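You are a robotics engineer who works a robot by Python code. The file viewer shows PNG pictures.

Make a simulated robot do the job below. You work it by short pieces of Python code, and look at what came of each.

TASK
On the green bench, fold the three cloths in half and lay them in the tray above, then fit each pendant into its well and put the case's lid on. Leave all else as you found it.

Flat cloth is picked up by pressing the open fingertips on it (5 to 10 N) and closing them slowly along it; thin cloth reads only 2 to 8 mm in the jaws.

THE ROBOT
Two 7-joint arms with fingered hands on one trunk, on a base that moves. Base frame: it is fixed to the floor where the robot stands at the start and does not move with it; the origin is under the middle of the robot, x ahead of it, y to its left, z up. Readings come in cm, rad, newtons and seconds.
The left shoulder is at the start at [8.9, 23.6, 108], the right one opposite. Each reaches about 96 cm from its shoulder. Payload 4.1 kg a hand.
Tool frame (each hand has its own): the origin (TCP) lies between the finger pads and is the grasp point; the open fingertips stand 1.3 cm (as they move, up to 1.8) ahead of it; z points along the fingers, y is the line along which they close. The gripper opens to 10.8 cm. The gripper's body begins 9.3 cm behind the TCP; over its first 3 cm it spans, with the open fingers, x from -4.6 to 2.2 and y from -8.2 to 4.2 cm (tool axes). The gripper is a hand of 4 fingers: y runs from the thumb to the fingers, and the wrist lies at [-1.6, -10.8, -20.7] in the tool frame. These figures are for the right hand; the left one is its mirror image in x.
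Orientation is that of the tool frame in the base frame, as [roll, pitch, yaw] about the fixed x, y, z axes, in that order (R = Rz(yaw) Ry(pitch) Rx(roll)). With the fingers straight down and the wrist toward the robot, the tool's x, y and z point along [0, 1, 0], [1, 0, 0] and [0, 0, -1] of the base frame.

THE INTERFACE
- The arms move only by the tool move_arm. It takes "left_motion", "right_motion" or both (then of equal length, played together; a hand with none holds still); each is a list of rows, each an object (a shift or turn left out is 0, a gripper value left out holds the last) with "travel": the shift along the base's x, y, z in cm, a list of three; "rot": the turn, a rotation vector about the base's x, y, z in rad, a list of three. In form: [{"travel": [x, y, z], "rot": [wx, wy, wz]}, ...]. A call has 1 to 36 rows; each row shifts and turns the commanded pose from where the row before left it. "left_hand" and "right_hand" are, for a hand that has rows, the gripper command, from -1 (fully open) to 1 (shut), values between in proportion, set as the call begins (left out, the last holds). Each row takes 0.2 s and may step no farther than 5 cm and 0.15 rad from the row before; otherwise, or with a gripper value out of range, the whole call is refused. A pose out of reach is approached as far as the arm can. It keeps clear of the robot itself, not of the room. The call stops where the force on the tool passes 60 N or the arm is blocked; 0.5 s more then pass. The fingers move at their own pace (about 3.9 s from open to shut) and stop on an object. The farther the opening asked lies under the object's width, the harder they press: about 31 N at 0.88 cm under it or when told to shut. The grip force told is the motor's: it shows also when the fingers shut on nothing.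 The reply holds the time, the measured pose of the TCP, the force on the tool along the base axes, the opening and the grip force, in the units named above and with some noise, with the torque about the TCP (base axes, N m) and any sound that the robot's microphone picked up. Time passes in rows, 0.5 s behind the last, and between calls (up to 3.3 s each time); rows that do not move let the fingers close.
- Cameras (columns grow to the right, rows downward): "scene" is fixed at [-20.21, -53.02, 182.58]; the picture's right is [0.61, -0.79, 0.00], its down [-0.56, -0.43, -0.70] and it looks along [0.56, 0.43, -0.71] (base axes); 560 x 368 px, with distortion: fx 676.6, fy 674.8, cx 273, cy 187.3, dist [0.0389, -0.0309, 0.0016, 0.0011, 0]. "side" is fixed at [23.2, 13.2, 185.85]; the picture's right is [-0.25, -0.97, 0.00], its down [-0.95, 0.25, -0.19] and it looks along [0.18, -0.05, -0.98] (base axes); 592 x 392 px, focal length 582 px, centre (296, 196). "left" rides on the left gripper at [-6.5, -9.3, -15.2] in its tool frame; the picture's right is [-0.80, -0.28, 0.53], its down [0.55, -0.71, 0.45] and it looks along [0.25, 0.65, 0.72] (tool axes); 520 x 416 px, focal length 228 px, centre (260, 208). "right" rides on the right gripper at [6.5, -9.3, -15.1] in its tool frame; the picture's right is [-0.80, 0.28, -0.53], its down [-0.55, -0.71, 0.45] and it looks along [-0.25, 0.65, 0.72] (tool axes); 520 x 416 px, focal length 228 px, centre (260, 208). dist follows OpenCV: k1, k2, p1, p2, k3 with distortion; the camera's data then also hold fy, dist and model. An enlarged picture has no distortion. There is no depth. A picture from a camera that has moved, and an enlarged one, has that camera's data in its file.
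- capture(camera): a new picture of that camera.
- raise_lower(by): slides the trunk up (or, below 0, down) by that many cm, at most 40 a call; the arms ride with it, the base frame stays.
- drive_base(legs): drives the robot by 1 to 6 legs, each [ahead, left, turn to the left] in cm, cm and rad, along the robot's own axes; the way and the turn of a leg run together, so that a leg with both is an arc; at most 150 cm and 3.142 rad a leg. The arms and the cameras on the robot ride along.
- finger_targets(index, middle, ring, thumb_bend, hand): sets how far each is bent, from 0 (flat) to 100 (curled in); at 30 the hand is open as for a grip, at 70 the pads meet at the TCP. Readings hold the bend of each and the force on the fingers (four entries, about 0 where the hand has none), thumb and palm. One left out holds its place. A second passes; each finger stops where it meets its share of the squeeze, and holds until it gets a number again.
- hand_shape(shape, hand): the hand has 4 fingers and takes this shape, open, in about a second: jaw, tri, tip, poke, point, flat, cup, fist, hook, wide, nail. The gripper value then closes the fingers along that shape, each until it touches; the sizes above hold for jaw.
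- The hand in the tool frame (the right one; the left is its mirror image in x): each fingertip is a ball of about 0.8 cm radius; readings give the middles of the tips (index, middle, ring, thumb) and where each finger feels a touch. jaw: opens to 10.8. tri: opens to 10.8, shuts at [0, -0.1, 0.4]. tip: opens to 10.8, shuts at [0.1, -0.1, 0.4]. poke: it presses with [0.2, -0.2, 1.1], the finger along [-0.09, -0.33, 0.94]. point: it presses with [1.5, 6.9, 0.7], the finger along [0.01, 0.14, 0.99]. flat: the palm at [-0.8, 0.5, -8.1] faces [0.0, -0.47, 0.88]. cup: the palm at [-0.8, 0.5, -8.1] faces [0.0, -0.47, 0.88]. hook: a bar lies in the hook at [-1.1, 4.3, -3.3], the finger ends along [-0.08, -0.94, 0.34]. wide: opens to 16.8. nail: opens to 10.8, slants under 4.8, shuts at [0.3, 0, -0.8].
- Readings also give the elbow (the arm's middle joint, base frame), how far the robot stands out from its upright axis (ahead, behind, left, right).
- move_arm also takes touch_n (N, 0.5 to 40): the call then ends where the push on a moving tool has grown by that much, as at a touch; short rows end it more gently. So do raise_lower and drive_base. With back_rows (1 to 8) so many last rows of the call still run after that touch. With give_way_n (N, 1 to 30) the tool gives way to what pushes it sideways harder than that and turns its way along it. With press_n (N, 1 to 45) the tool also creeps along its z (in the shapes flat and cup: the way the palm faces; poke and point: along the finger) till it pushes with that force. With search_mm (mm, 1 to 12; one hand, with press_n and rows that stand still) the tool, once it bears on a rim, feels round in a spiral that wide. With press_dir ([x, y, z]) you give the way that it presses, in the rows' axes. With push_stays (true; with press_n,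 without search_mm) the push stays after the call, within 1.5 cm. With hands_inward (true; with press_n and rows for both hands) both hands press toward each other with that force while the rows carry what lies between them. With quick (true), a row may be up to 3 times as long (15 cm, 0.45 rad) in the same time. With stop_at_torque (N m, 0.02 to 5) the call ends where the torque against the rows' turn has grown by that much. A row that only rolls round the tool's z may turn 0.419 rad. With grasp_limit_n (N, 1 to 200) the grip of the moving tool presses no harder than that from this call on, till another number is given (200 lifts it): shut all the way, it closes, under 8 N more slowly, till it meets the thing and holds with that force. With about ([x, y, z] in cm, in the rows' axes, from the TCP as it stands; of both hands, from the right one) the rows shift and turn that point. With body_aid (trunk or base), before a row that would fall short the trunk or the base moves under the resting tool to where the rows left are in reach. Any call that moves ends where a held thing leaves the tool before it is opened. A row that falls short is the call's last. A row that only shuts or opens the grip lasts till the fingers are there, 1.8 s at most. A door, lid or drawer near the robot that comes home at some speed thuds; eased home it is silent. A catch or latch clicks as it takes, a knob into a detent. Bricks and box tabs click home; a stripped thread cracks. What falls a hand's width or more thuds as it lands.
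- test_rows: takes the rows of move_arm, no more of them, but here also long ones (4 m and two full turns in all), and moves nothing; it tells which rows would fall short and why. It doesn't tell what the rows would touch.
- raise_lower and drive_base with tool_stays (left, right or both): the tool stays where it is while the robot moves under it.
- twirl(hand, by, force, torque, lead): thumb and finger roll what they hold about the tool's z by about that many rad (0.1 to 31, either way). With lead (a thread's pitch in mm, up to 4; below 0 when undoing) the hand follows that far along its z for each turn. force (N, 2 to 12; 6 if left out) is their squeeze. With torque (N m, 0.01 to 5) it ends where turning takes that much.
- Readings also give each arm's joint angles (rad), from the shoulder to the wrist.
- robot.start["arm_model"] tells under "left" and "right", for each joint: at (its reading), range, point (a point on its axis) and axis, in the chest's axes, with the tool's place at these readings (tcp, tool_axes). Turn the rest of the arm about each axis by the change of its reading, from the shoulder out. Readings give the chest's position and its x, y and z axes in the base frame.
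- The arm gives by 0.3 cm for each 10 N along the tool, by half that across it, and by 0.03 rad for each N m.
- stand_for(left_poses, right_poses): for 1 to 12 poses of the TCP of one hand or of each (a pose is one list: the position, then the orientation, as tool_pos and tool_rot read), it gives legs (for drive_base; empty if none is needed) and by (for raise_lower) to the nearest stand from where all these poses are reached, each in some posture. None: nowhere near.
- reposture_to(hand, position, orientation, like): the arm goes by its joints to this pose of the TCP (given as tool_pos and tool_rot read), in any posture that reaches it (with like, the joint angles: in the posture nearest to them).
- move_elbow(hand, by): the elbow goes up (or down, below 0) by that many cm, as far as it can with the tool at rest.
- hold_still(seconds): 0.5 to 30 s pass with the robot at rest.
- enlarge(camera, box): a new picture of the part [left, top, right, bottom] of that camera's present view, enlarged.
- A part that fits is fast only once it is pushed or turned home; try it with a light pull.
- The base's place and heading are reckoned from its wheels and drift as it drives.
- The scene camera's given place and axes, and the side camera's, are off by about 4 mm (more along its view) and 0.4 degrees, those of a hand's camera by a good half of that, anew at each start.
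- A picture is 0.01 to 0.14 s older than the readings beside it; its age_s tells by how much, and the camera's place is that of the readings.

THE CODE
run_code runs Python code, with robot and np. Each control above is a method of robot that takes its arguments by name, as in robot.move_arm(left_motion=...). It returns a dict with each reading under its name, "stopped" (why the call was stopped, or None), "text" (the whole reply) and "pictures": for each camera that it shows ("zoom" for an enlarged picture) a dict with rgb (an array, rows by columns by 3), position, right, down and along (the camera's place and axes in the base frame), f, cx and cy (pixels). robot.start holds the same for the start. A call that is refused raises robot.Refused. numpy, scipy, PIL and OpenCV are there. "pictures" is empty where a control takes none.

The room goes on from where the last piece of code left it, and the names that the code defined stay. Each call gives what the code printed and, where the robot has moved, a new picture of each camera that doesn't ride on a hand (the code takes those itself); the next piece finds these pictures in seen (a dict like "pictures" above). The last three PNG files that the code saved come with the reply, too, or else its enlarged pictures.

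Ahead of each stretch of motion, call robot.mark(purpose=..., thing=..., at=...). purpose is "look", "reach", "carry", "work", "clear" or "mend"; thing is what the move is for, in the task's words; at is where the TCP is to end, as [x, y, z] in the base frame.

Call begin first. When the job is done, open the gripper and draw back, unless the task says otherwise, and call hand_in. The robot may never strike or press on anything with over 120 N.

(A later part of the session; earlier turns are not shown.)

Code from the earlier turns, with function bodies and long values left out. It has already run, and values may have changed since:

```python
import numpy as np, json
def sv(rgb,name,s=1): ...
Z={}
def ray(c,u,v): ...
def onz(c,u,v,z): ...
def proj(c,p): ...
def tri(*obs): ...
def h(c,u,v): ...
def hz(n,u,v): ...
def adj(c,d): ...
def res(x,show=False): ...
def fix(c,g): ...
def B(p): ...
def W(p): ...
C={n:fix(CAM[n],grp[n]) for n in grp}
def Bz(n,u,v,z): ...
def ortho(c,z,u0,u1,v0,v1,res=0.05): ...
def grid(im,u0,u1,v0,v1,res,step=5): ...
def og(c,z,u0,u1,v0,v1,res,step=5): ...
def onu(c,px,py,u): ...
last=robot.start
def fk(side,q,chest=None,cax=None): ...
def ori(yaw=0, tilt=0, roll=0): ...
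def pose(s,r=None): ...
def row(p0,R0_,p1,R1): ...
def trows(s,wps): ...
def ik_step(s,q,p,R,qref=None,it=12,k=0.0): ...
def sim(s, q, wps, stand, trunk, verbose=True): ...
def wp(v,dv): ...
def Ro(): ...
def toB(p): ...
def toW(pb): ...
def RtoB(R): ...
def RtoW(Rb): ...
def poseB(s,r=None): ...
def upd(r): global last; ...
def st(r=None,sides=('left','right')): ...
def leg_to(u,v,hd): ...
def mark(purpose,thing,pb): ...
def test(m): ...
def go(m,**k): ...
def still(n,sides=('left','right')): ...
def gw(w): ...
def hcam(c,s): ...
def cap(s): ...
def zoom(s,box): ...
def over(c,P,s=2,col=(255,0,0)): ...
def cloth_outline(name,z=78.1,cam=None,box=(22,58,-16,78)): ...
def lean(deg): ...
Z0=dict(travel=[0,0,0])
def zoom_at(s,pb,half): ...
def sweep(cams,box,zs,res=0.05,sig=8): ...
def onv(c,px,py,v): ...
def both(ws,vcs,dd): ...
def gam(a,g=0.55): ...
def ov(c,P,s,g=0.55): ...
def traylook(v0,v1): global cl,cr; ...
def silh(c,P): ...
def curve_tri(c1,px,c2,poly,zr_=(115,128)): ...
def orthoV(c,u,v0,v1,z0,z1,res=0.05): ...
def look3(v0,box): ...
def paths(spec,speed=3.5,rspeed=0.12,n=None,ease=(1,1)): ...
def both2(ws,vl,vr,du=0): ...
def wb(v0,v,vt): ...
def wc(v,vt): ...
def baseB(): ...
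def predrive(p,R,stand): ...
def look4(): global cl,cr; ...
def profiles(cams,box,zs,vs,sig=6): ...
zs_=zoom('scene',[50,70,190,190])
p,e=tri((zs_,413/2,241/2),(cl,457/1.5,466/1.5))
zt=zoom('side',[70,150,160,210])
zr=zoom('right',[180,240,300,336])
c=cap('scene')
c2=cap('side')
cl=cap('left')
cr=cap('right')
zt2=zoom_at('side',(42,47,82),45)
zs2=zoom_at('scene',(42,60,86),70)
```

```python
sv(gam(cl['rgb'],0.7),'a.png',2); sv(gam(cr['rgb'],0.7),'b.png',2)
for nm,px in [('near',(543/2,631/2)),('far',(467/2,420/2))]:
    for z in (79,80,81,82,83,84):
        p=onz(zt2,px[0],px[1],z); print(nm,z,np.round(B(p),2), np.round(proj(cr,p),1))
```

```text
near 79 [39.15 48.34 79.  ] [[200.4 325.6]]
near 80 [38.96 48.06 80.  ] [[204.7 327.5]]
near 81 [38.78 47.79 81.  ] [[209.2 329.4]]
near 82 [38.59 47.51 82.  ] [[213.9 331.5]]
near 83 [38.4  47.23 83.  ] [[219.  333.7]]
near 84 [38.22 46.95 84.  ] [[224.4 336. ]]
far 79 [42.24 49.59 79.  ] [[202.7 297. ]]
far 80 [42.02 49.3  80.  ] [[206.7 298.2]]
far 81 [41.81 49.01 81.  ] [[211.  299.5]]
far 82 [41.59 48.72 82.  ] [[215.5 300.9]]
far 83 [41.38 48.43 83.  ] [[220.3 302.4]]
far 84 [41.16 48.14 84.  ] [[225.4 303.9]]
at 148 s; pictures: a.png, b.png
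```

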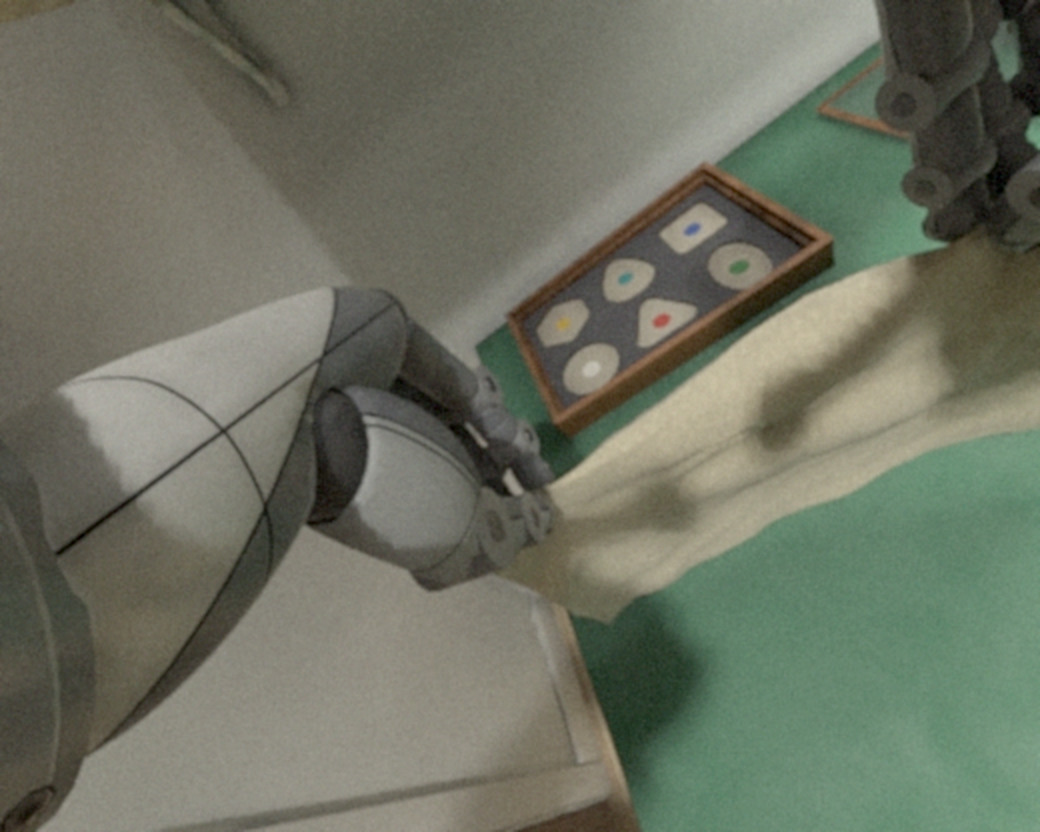

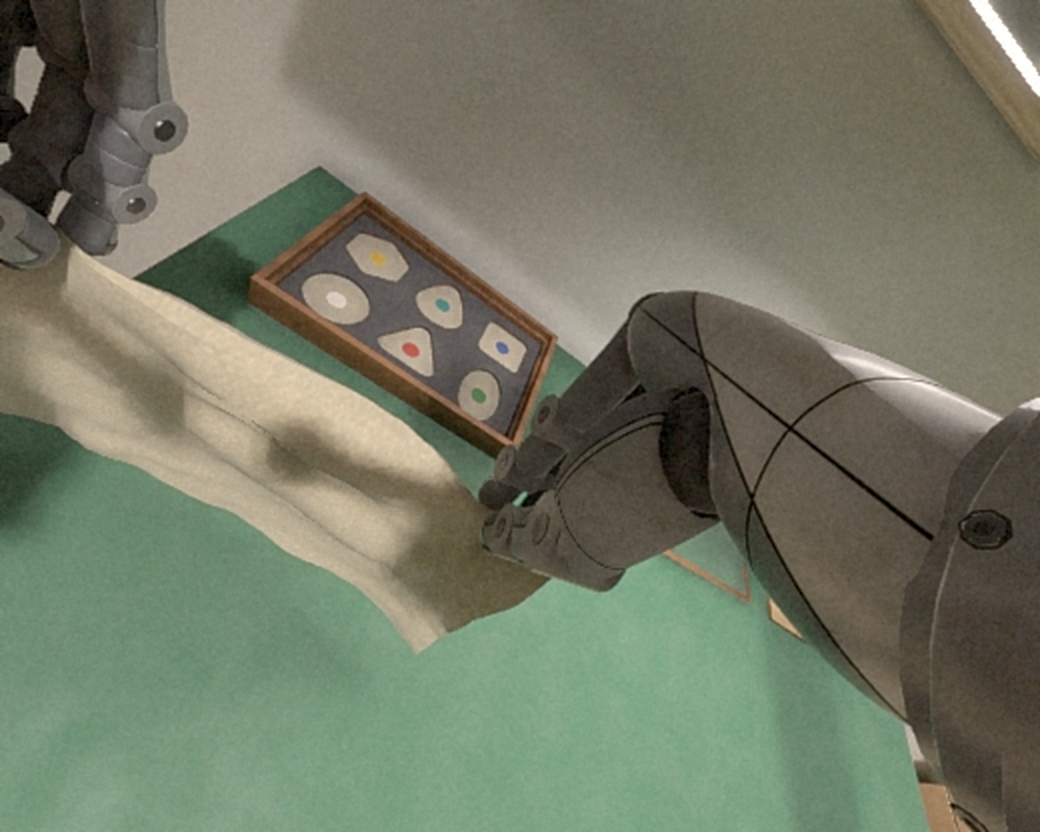

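```python
ws=[(43.5,110,1),(46,125.5,4),(50.5,130.7,8),(56.5,130.0,11),(61.5,127.6,14),(65,124.3,17),(67.4,121.6,20),(68.6,120.3,22)]
vcs=[59.0,57.9,57.6,57.6,57.6,57.6,57.6,57.6]
sp=both(ws,vcs,9.18)
m=paths(sp,speed=[3,2.8,2.2,1.6,1.5,1.3,1.1,1.0])
print({k:len(v) for k,v in m.items()})
for s in ('left','right'):
    print(s)
    try:
        sim(s,last[s]['joints'] if isinstance(last.get(s),dict) and 'joints' in last[s] else None,sp[s],tuple(baseB()),0)
    except Exception as e:
        print('err',e)
print(last.keys())
print(baseB())
```

```text
{'left_motion': 32, 'right_motion': 32}
left
err 'NoneType' object is not subscriptable
right
err 'NoneType' object is not subscriptable
dict_keys(['stopped', 'text', 'time', 'left_tool_pos', 'left_tool_rot', 'left_wrist_force', 'left_wrist_torque', 'left_width', 'left_grip_force', 'left_shape', 'left_bend', 'left_finger forces', 'left_fingertips', 'left_joint angles', 'left_elbow', 'right_tool_pos', 'right_tool_rot', 'right_wrist_force', 'right_wrist_torque', 'right_width', 'right_grip_force', 'right_shape', 'right_bend', 'right_finger forces', 'right_fingertips', 'right_joint angles', 'right_elbow', "left joints allow a turn about the tool's z of", "right joints allow a turn about the tool's z of", 'trunk travel left (down, up)', 'robot x, y, heading', 'stands out', 'chest position', 'chest axes', 'pictures'])
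(np.float64(-9.041960944706503), np.float64(31.801738532306658), np.float64(11.9923984943525))
at 148 s; pictures: none, as the robot has not moved
```

```python
print(test(m))
for s in ('left','right'):
    print(s)
    sim(s,np.array(last[s+'_joint angles']),sp[s],tuple(baseB()),0)
```

```text
rows 32 every row is in reach
every row is in reach
left fingertips at the last pose, as now bent (base frame): [[83.8, 46.6, 120.4], [83.9, 48.4, 120.2], [84.0, 50.1, 120.5], [82.5, 47.5, 120.1]]
right fingertips at the last pose, as now bent (base frame): [[79.0, 30.5, 119.9], [78.5, 28.8, 119.8], [77.8, 27.2, 120.2], [77.6, 30.1, 119.5]]
left
l [ 43.5   68.18 110.  ] err 0.0 margin 0.33 j4 [ 1.47  1.39 -0.9   2.18  1.47 -1.42  0.98] elbow [  8.  91. 119.]
l [ 46.    67.08 125.5 ] err 0.0 margin 0.37 j6 [ 1.77  1.23 -0.86  1.84  1.58 -1.63  0.84] elbow [ 13.  87. 125.]
l [ 50.5   66.78 130.7 ] err 0.0 margin 0.38 j6 [ 1.85  1.12 -0.88  1.62  1.5  -1.63  0.74] elbow [ 16.  84. 127.]
l [ 56.5   66.78 130.  ] err 0.0 margin 0.48 j6 [ 1.84  1.02 -0.92  1.48  1.4  -1.53  0.68] elbow [ 19.  82. 126.]
l [ 61.5   66.78 127.6 ] err 0.0 margin 0.60 j6 [ 1.79  0.96 -0.95  1.41  1.31 -1.41  0.65] elbow [ 21.  80. 124.]
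l [ 65.    66.78 124.3 ] err 0.0 margin 0.71 j6 [ 1.73  0.93 -0.97  1.4   1.23 -1.3   0.67] elbow [ 23.  80. 122.]
l [ 67.4   66.78 121.6 ] err 0.0 margin 0.80 j6 [ 1.67  0.92 -0.99  1.41  1.15 -1.2   0.7 ] elbow [ 23.  81. 120.]
l [ 68.6   66.78 120.3 ] err 0.0 margin 0.86 j6 [ 1.63  0.91 -1.    1.42  1.1  -1.15  0.72] elbow [ 23.  81. 119.]
right
r [ 43.5   49.82 110.  ] err 0.0 margin 0.25 j6 [ 1.99  0.58 -1.21  1.57 -1.76  1.76 -1.58] elbow [ 38.  16. 128.]
r [ 46.    48.72 125.5 ] err 0.0 margin 0.22 j6 [ 2.22  0.62 -1.23  1.24 -1.66  1.79 -1.89] elbow [ 33.  15. 136.]
r [ 50.5   48.42 130.7 ] err 0.0 margin 0.27 j6 [ 2.28  0.6  -1.28  1.03 -1.71  1.74 -2.07] elbow [ 31.  17. 137.]
r [ 56.5   48.42 130.  ] err 0.0 margin 0.37 j6 [ 2.24  0.57 -1.31  0.91 -1.77  1.63 -2.16] elbow [ 33.  18. 136.]
r [ 61.5   48.42 127.6 ] err 0.0 margin 0.48 j6 [ 2.19  0.55 -1.34  0.87 -1.83  1.53 -2.19] elbow [ 34.  18. 134.]
r [ 65.    48.42 124.3 ] err 0.0 margin 0.57 j6 [ 2.13  0.56 -1.37  0.9  -1.89  1.44 -2.15] elbow [ 36.  18. 132.]
r [ 67.4   48.42 121.6 ] err 0.0 margin 0.64 j6 [ 2.09  0.56 -1.4   0.94 -1.95  1.37 -2.1 ] elbow [ 37.  17. 131.]
r [ 68.6   48.42 120.3 ] err 0.0 margin 0.67 j6 [ 2.07  0.56 -1.41  0.96 -1.99  1.33 -2.06] elbow [ 37.  17. 130.]
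at 148 s; pictures: scene, side
```

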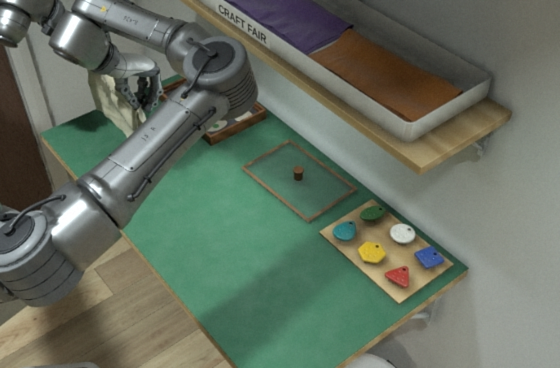

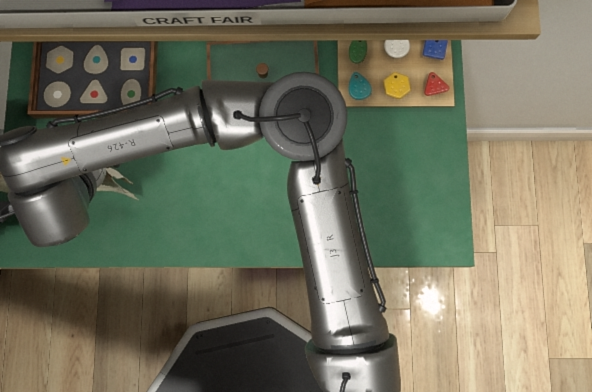

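```python
mark('carry','beige cloth',(68.6,57.6,120.3))
go(m); st()
cl=cap('left'); cr=cap('right')
sv(gam(cl['rgb'],0.7),'a.png',2); sv(gam(cr['rgb'],0.7),'b.png',2)
```

```text
t 155.4 stopped: None base [-0.91, 32.72, -0.038] chest z 107.1
left [ 68.6   66.8  120.32] rot [  0.16 -22.38  -0.06] F [0.1, 1.0, 1.0] w 0.34 g 7.9 ff [0.0, 0.0, 0.1, 0.1, 0.0, 0.1] 
    q [1.63, 0.923, -0.983, 1.443, 1.08, -1.154, 0.728] elbow [ 23.  81. 119.] tips [[-0.94, 1.17, 0.37], [1.03, 0.63, 0.41], [2.73, 0.55, -0.05], [-0.22, -0.42, 0.23]]
right [ 68.6   48.41 120.26] rot [  0.05 -22.32   0.26] F [-0.9, 0.7, 1.8] w 0.0 g 7.4 ff [0.0, 0.0, 0.1, 0.0, 0.0, 0.0] 
    q [2.072, 0.572, -1.398, 0.99, -2.011, 1.342, -2.051] elbow [ 37.  16. 130.] tips [[0.75, 0.22, 0.34], [-0.97, 0.09, 0.42], [-2.69, 0.05, 0.06], [0.15, -1.17, 0.39]]
at 155 s; pictures: scene, side, a.png, b.png
```

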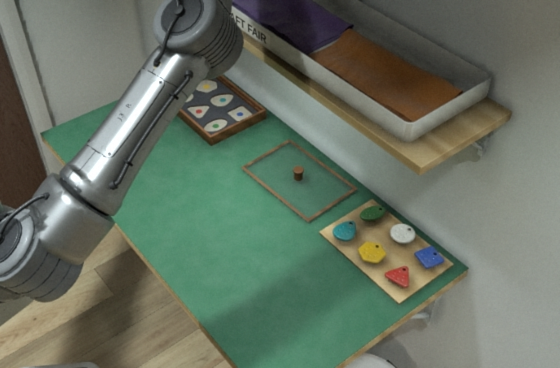

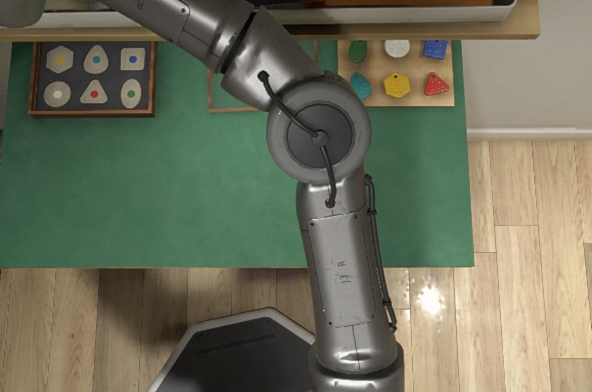

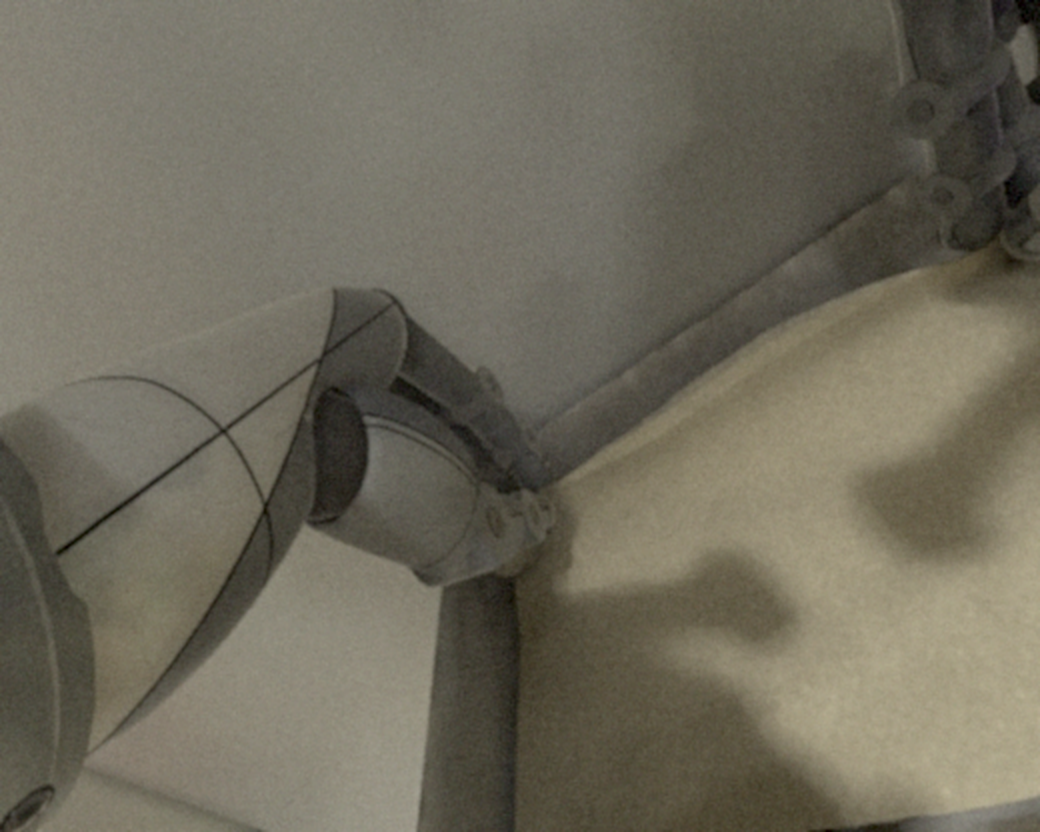

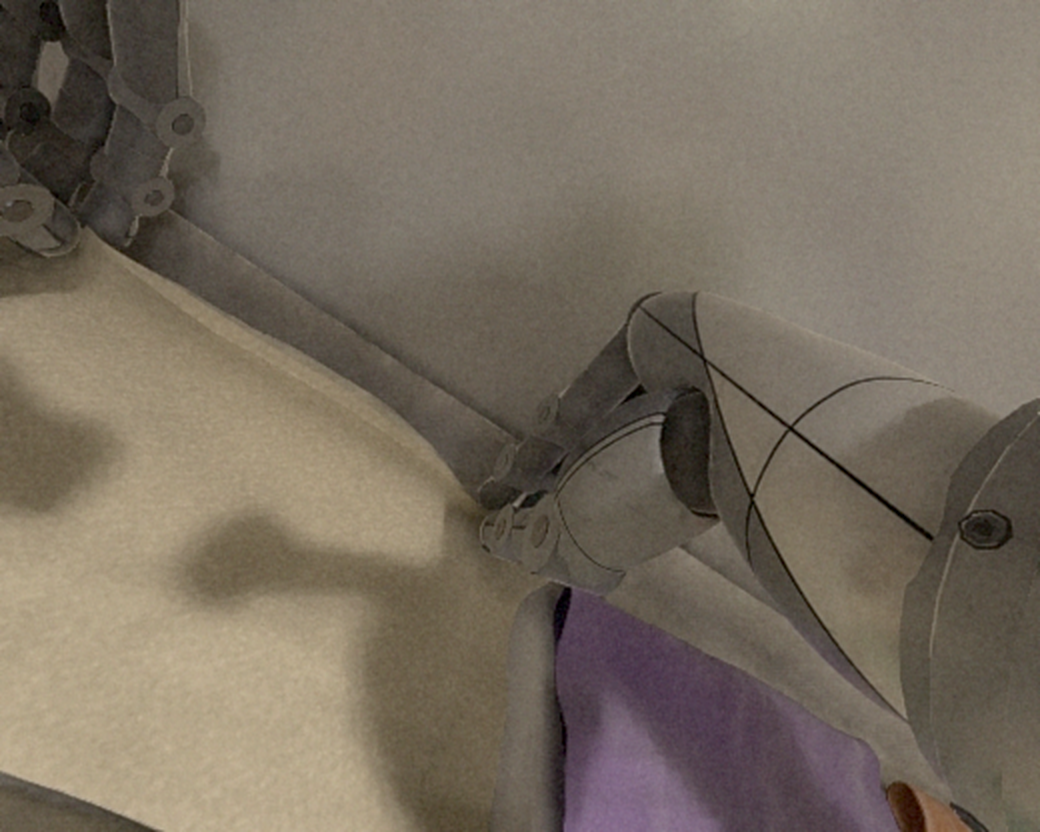

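```python
print(B(cl['position']),B(cr['position']))
traylook(38,76)
z1=zoom('left',[330,300,520,416]); sv(gam(z1['rgb'],0.7),'c.png',2)
```

```text
[ 54.19  60.23 130.62] [ 54.19  54.84 130.65]
at 155 s; pictures: a.png, b.png, c.png
```

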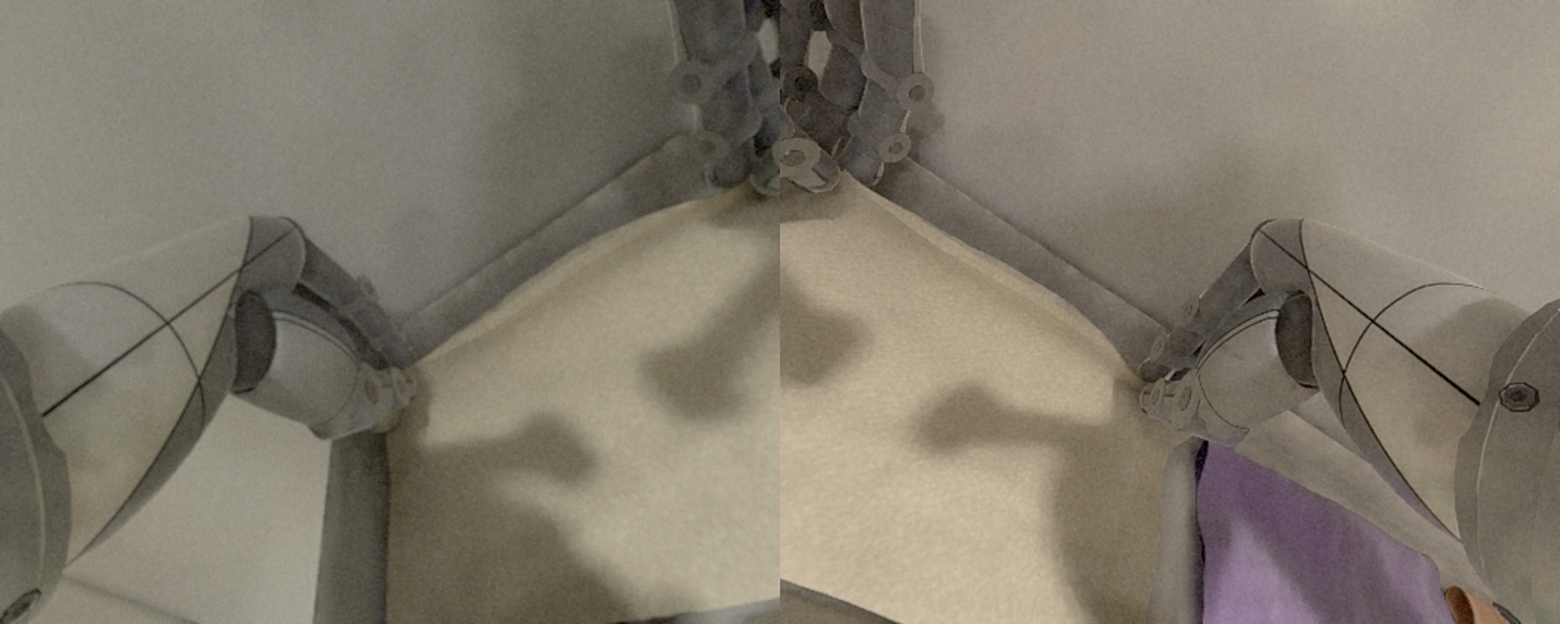

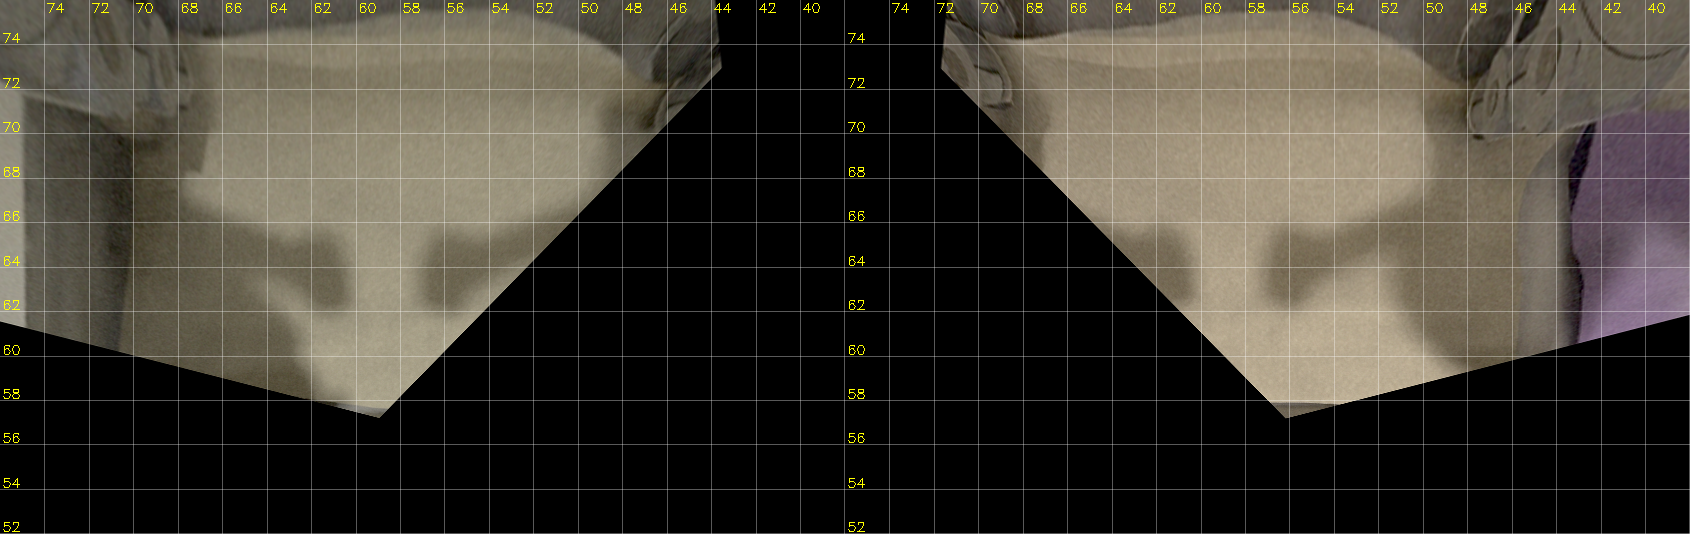

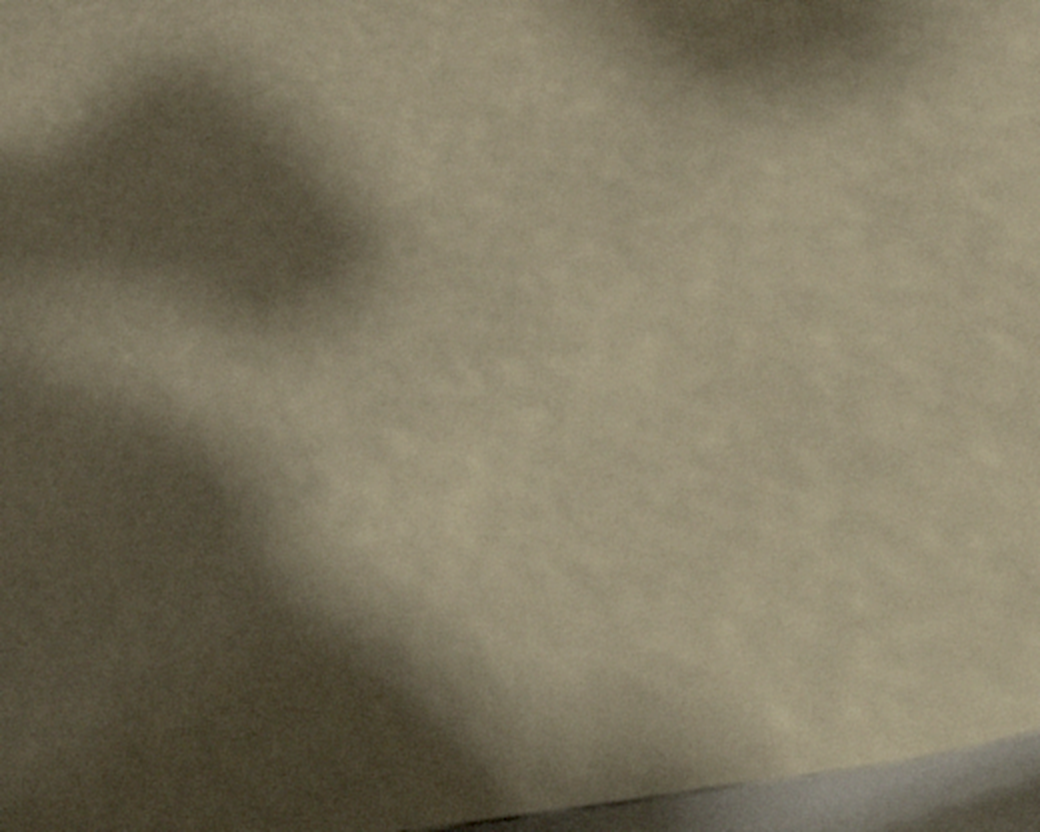

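```python
print(robot.start['pictures'].keys())
c0=fix(robot.start['pictures']['side'],'side')
im=og(c0,78.1,26,58,42,78,0.04,2)
print(type(im))
try:
    sv(im,'a.png',1)
except Exception as e:
    print(e)
print(list(Z.keys()), list(C.keys()))
```

```text
dict_keys(['scene', 'right', 'left', 'side'])
<class 'numpy.ndarray'>
['case', 'board', 'lid', 'sboard', 'slid', 'scase', 'stray', 'ttray', 'tbase', 'sleft', 'sunder', 'tleft', 'scase2', 'sboard2', 'scase3'] ['S', 'sboard', 'slid', 'scase', 'stray', 'T', 'case', 'board', 'lid', 'ttray', 'tbase', 'L', 'R', 'sleft', 'sunder', 'tleft']
at 155 s; pictures: a.png
```

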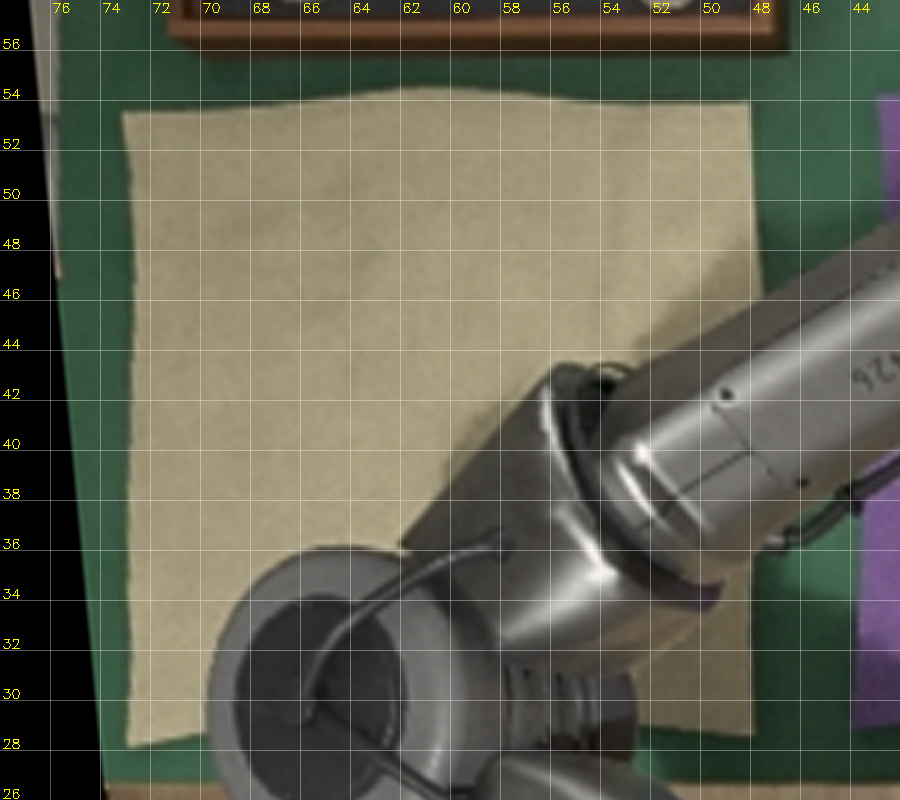

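```python
mark('clear','beige cloth',(66.3,57.6,124))
ws=[(69.4,119.7,23),(69.2,121.0,21),(68,123.0,16),(66.0,124.5,11)]
m1=paths(both(ws,[57.6]*4,9.18),speed=[0.3,1.0,1.3,1.5])
m1={k:[Z0]+v for k,v in m1.items()}
print({k:len(v) for k,v in m1.items()})
go(m1,left_hand=gw(3),right_hand=gw(3)); st()
traylook(38,76)
```

```text
{'left_motion': 11, 'right_motion': 11}
t 159.6 stopped: None base [-0.91, 32.72, -0.038] chest z 107.1
left [ 66.01  66.74 124.46] rot [ -0.3  -11.09  -0.17] F [-0.5, 1.6, 0.5] w 2.89 g 0.1 ff [0.0, 0.0, 0.0, 0.0, 0.0, 0.1] 
    q [1.784, 0.86, -0.969, 1.234, 1.297, -1.382, 0.565] elbow [ 24.  77. 124.] tips [[-0.81, 2.17, 0.45], [1.02, 2.39, 0.39], [2.67, 2.32, -0.06], [0.07, -2.37, 0.3]]
right [ 65.94  48.39 124.47] rot [  0.01 -11.09   0.14] F [0.1, -0.6, 0.9] w 2.99 g 0.0 ff [0.0, 0.0, 0.0, 0.0, 0.0, 0.0] 
    q [2.126, 0.503, -1.318, 0.726, -1.845, 1.48, -2.283] elbow [ 35.  19. 132.] tips [[0.92, 2.22, 0.38], [-0.85, 2.25, 0.45], [-2.67, 2.28, -0.05], [-0.1, -2.37, 0.34]]
at 160 s; pictures: scene, side, a.png, b.png
```

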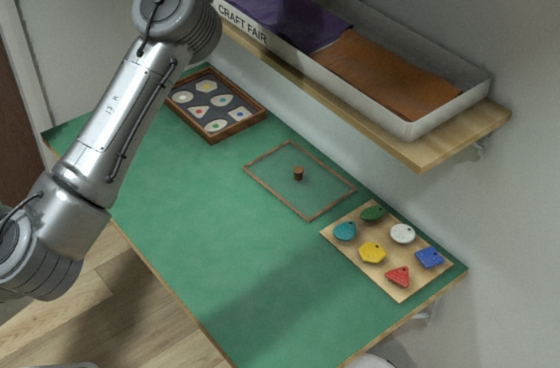

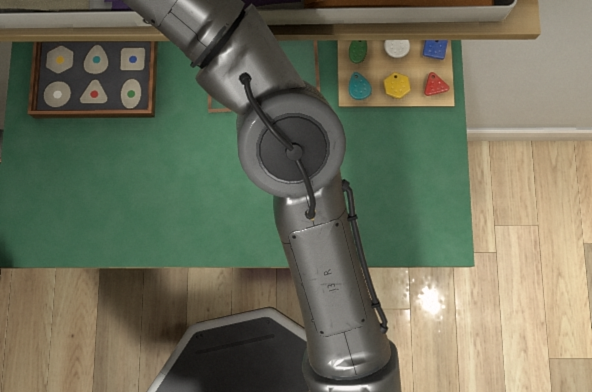

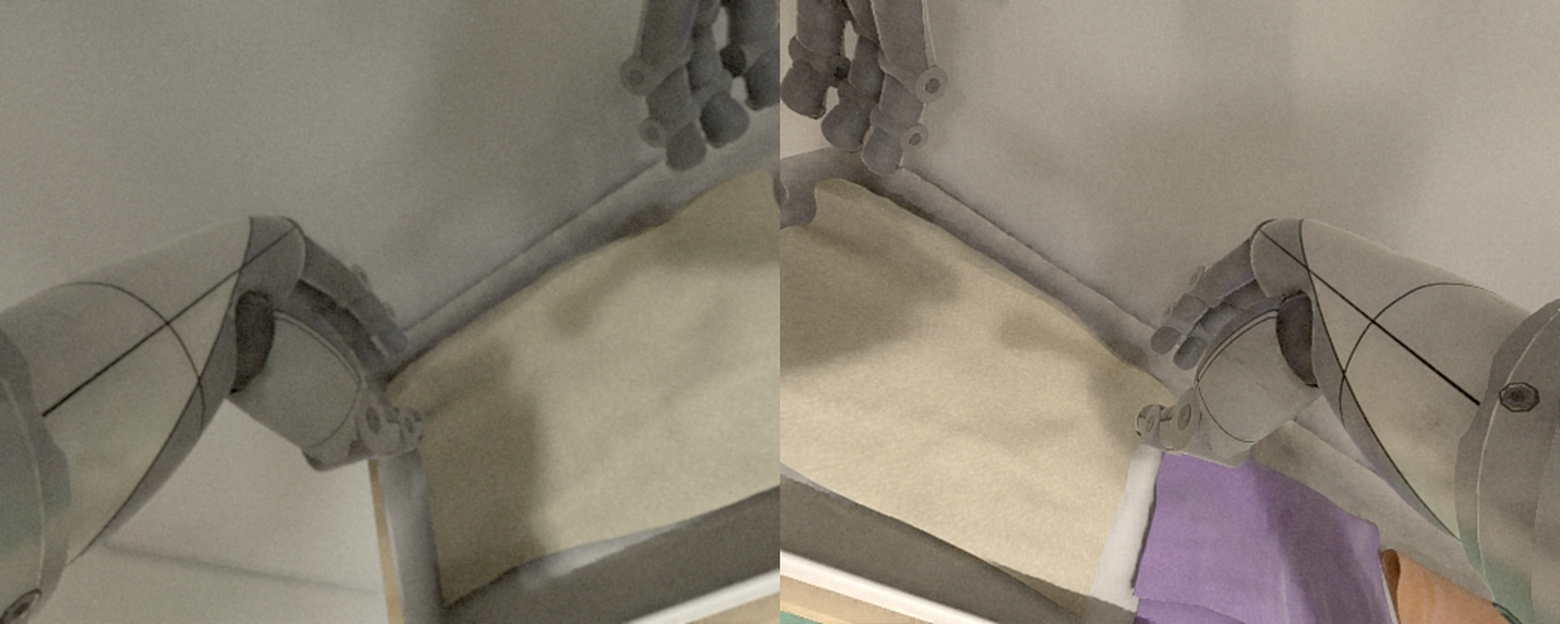

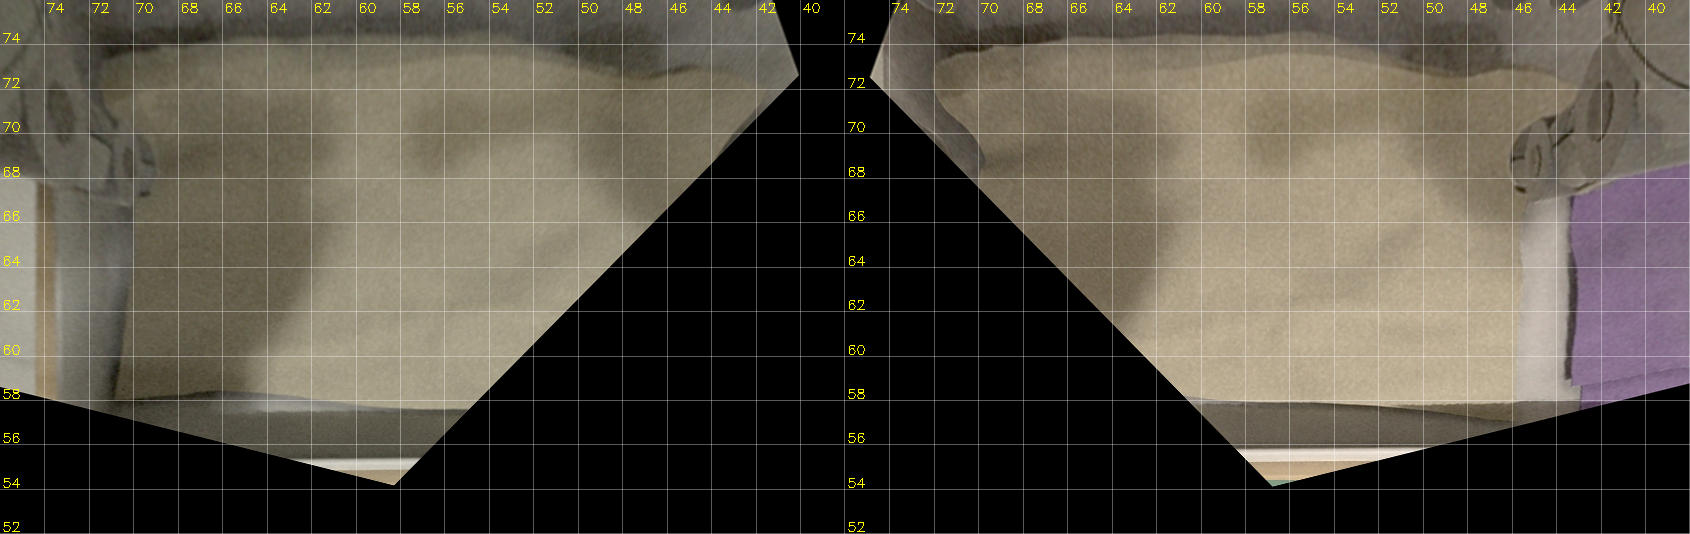

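```python
mark('work','beige cloth',(69.3,57.6,118.1))
m1=paths(both([(65.7,121.2,10),(65.6,118.7,9)],[57.6]*2,9.18),speed=[1.2,0.8])
print({k:len(v) for k,v in m1.items()})
go(m1,left_hand=gw(0.8),right_hand=gw(0.8)); st()
du=W((1,0,0))-W((0,0,0))
rows=[Z0]+[{'travel':list(du*d),'rot':[0,0,0]} for d in (0.3,0.45,0.55,0.6,0.6,0.5,0.4,0.2)]
go({'left_motion':rows,'right_motion':rows},press_n=4.5,press_dir=[0,0,-1]); st()
print(last['text'][:400])
traylook(38,76)
```

```text
{'left_motion': 7, 'right_motion': 7}
t 161.4 stopped: None base [-0.91, 32.72, -0.038] chest z 106.92
left [ 65.55  66.76 118.71] rot [-0.1  -8.91  0.15] F [-0.2, -0.7, 1.4] w 0.65 g 0.0 ff [0.0, 0.0, 0.0, 0.0, 0.0, 0.0] 
    q [1.703, 0.904, -1.002, 1.363, 1.286, -1.353, 0.644] elbow [ 23.  80. 121.] tips [[-0.87, 1.22, 0.53], [0.98, 1.25, 0.39], [2.64, 1.18, -0.01], [-0.06, -1.26, 0.48]]
right [ 65.62  48.47 118.69] rot [ 0.18 -8.91  0.07] F [-0.1, -0.5, 2.2] w 0.66 g 0.1 ff [0.0, 0.0, 0.0, 0.1, 0.0, 0.1] 
    q [2.056, 0.539, -1.335, 0.871, -1.843, 1.464, -2.178] elbow [ 37.  18. 129.] tips [[0.97, 1.04, 0.42], [-0.88, 1.2, 0.43], [-2.71, 1.18, 0.02], [-0.01, -1.34, 0.38]]
t 163.7 stopped: None base [-0.91, 32.72, -0.038] chest z 106.92
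left [ 69.13  66.75 118.1 ] rot [ 0.18 -9.03  0.07] F [-0.3, -0.1, 3.2] w 0.66 g 0.2 ff [0.0, 0.1, 0.1, 0.0, 0.1, 0.0] 
    q [1.723, 0.808, -1.019, 1.182, 1.271, -1.309, 0.555] elbow [ 26.  77. 121.] tips [[-0.93, 1.1, 0.46], [0.98, 1.25, 0.39], [2.64, 1.18, -0.01], [-0.06, -1.26, 0.48]]
right [ 69.21  48.44 118.04] rot [ 0.3  -8.8   0.12] F [-1.6, -0.2, 4.3] w 0.66 g 0.1 ff [0.0, 0.1, 0.0, 0.1, 0.1, 0.0] 
    q [2.032, 0.478, -1.333, 0.695, -1.85, 1.405, -2.286] elbow [ 37.  20. 128.] tips [[0.97, 1.04, 0.42], [-0.88, 1.2, 0.43], [-2.71, 1.18, 0.02], [-0.01, -1.34, 0.38]]
time: 163.7
left_tool_pos: [83.44, 47.47, 118.1]
left_tool_rot: [2.984, -0.003, 1.325]
left_wrist_force: [-0.3, -0.1, 3.2]
left_wrist_torque: [0.03, 0.34, -0.06]
left_width: 0.66
left_grip_force: 0.2
left_shape: jaw
left_bend: [67.0, 67.0, 67.0, 68.0]
left_finger forces: [0.0, 0.1, 0.1, 0.0, 0.1, 0.0]
left_fingertips: [[-0.93, 1.1, 0.46], [0.98, 1.25, 0.39], [2.64, 1.18, -0.01], [-0.06, -1.26, 0.4
at 164 s; pictures: scene, side, a.png, b.png
```

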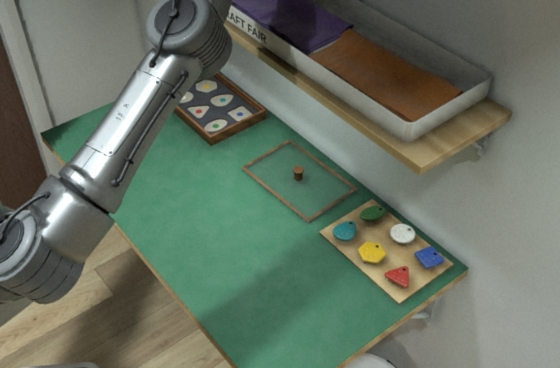

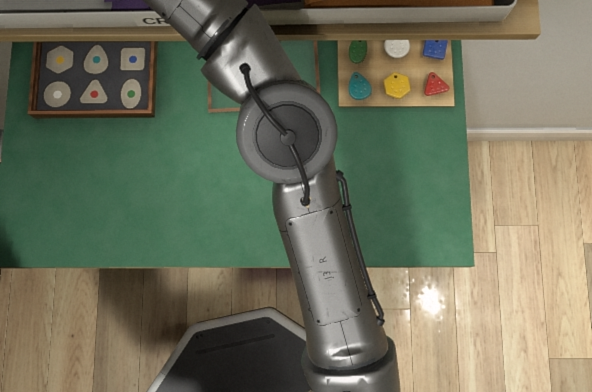

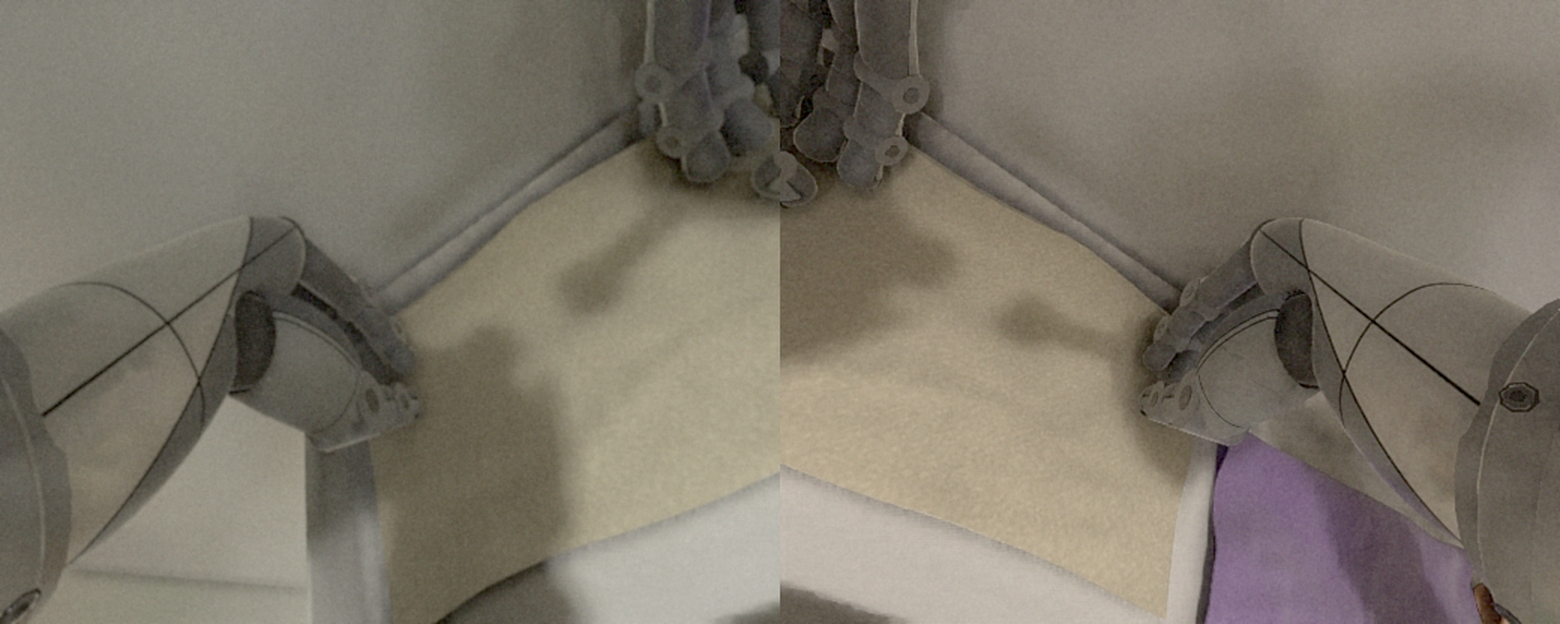

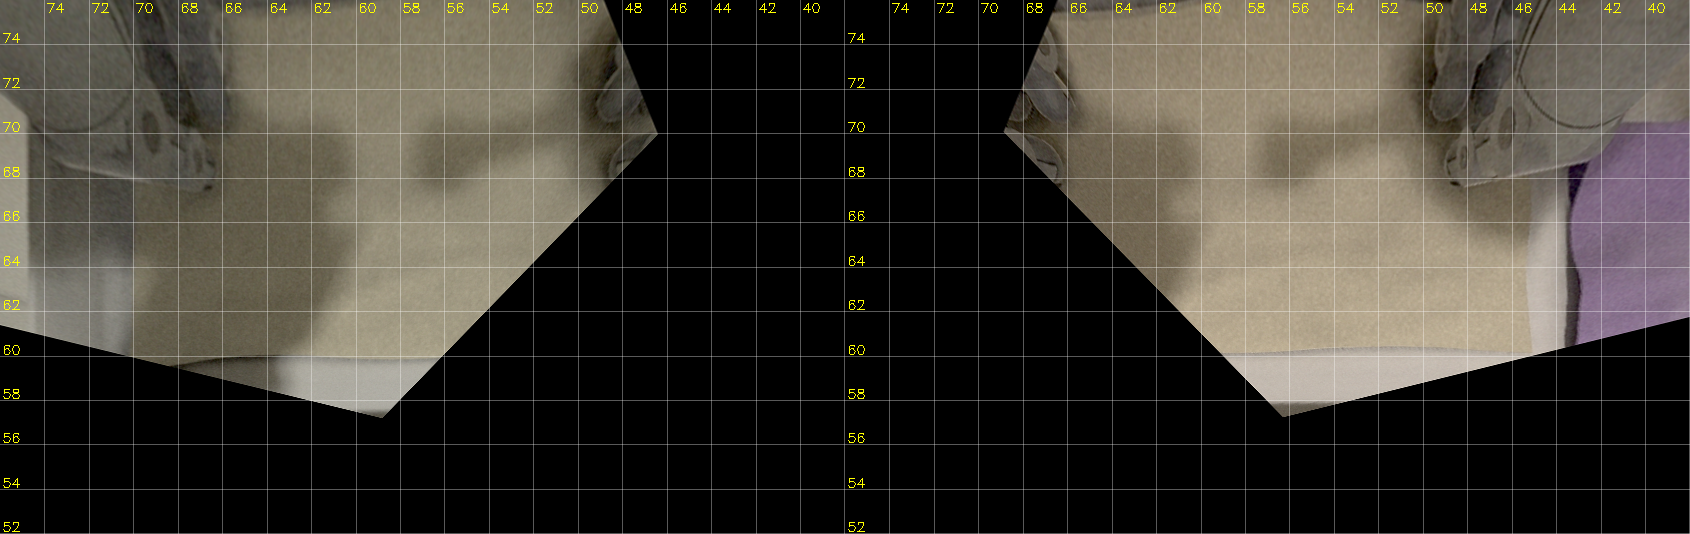

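```python
import cv2
def enh(rgb,sig=3,k=5):
    a=cv2.GaussianBlur(rgb.astype(np.float32),(0,0),sig)
    g=a.mean(2); bg=cv2.GaussianBlur(g,(0,0),40)
    o=np.clip(128+k*128*(g-bg)/(bg+1),0,255).astype(np.uint8)
    return np.dstack([o]*3)
accL=[];accR=[]
for i in range(6):
    cl=cap('left'); cr=cap('right'); accL.append(cl['rgb'].astype(float)); accR.append(cr['rgb'].astype(float))
cl=dict(cl); cr=dict(cr); cl['rgb']=np.mean(accL,0).astype(np.uint8); cr['rgb']=np.mean(accR,0).astype(np.uint8)
oL=ortho(cl,116.9,56,80,42,74,0.04); oR=ortho(cr,116.9,56,80,42,74,0.04)
print(oL.shape)
sv(np.vstack([np.hstack([gam(oL,0.8),gam(oR,0.8)]),np.hstack([enh(oL,2,3),enh(oR,2,3)])]),'a.png',1)
print(B(cl['position']),B(cr['position']))
```

```text
(600, 800, 3)
[ 57.55  60.13 131.45] [ 57.66  54.85 131.54]
at 164 s; pictures: a.png
```

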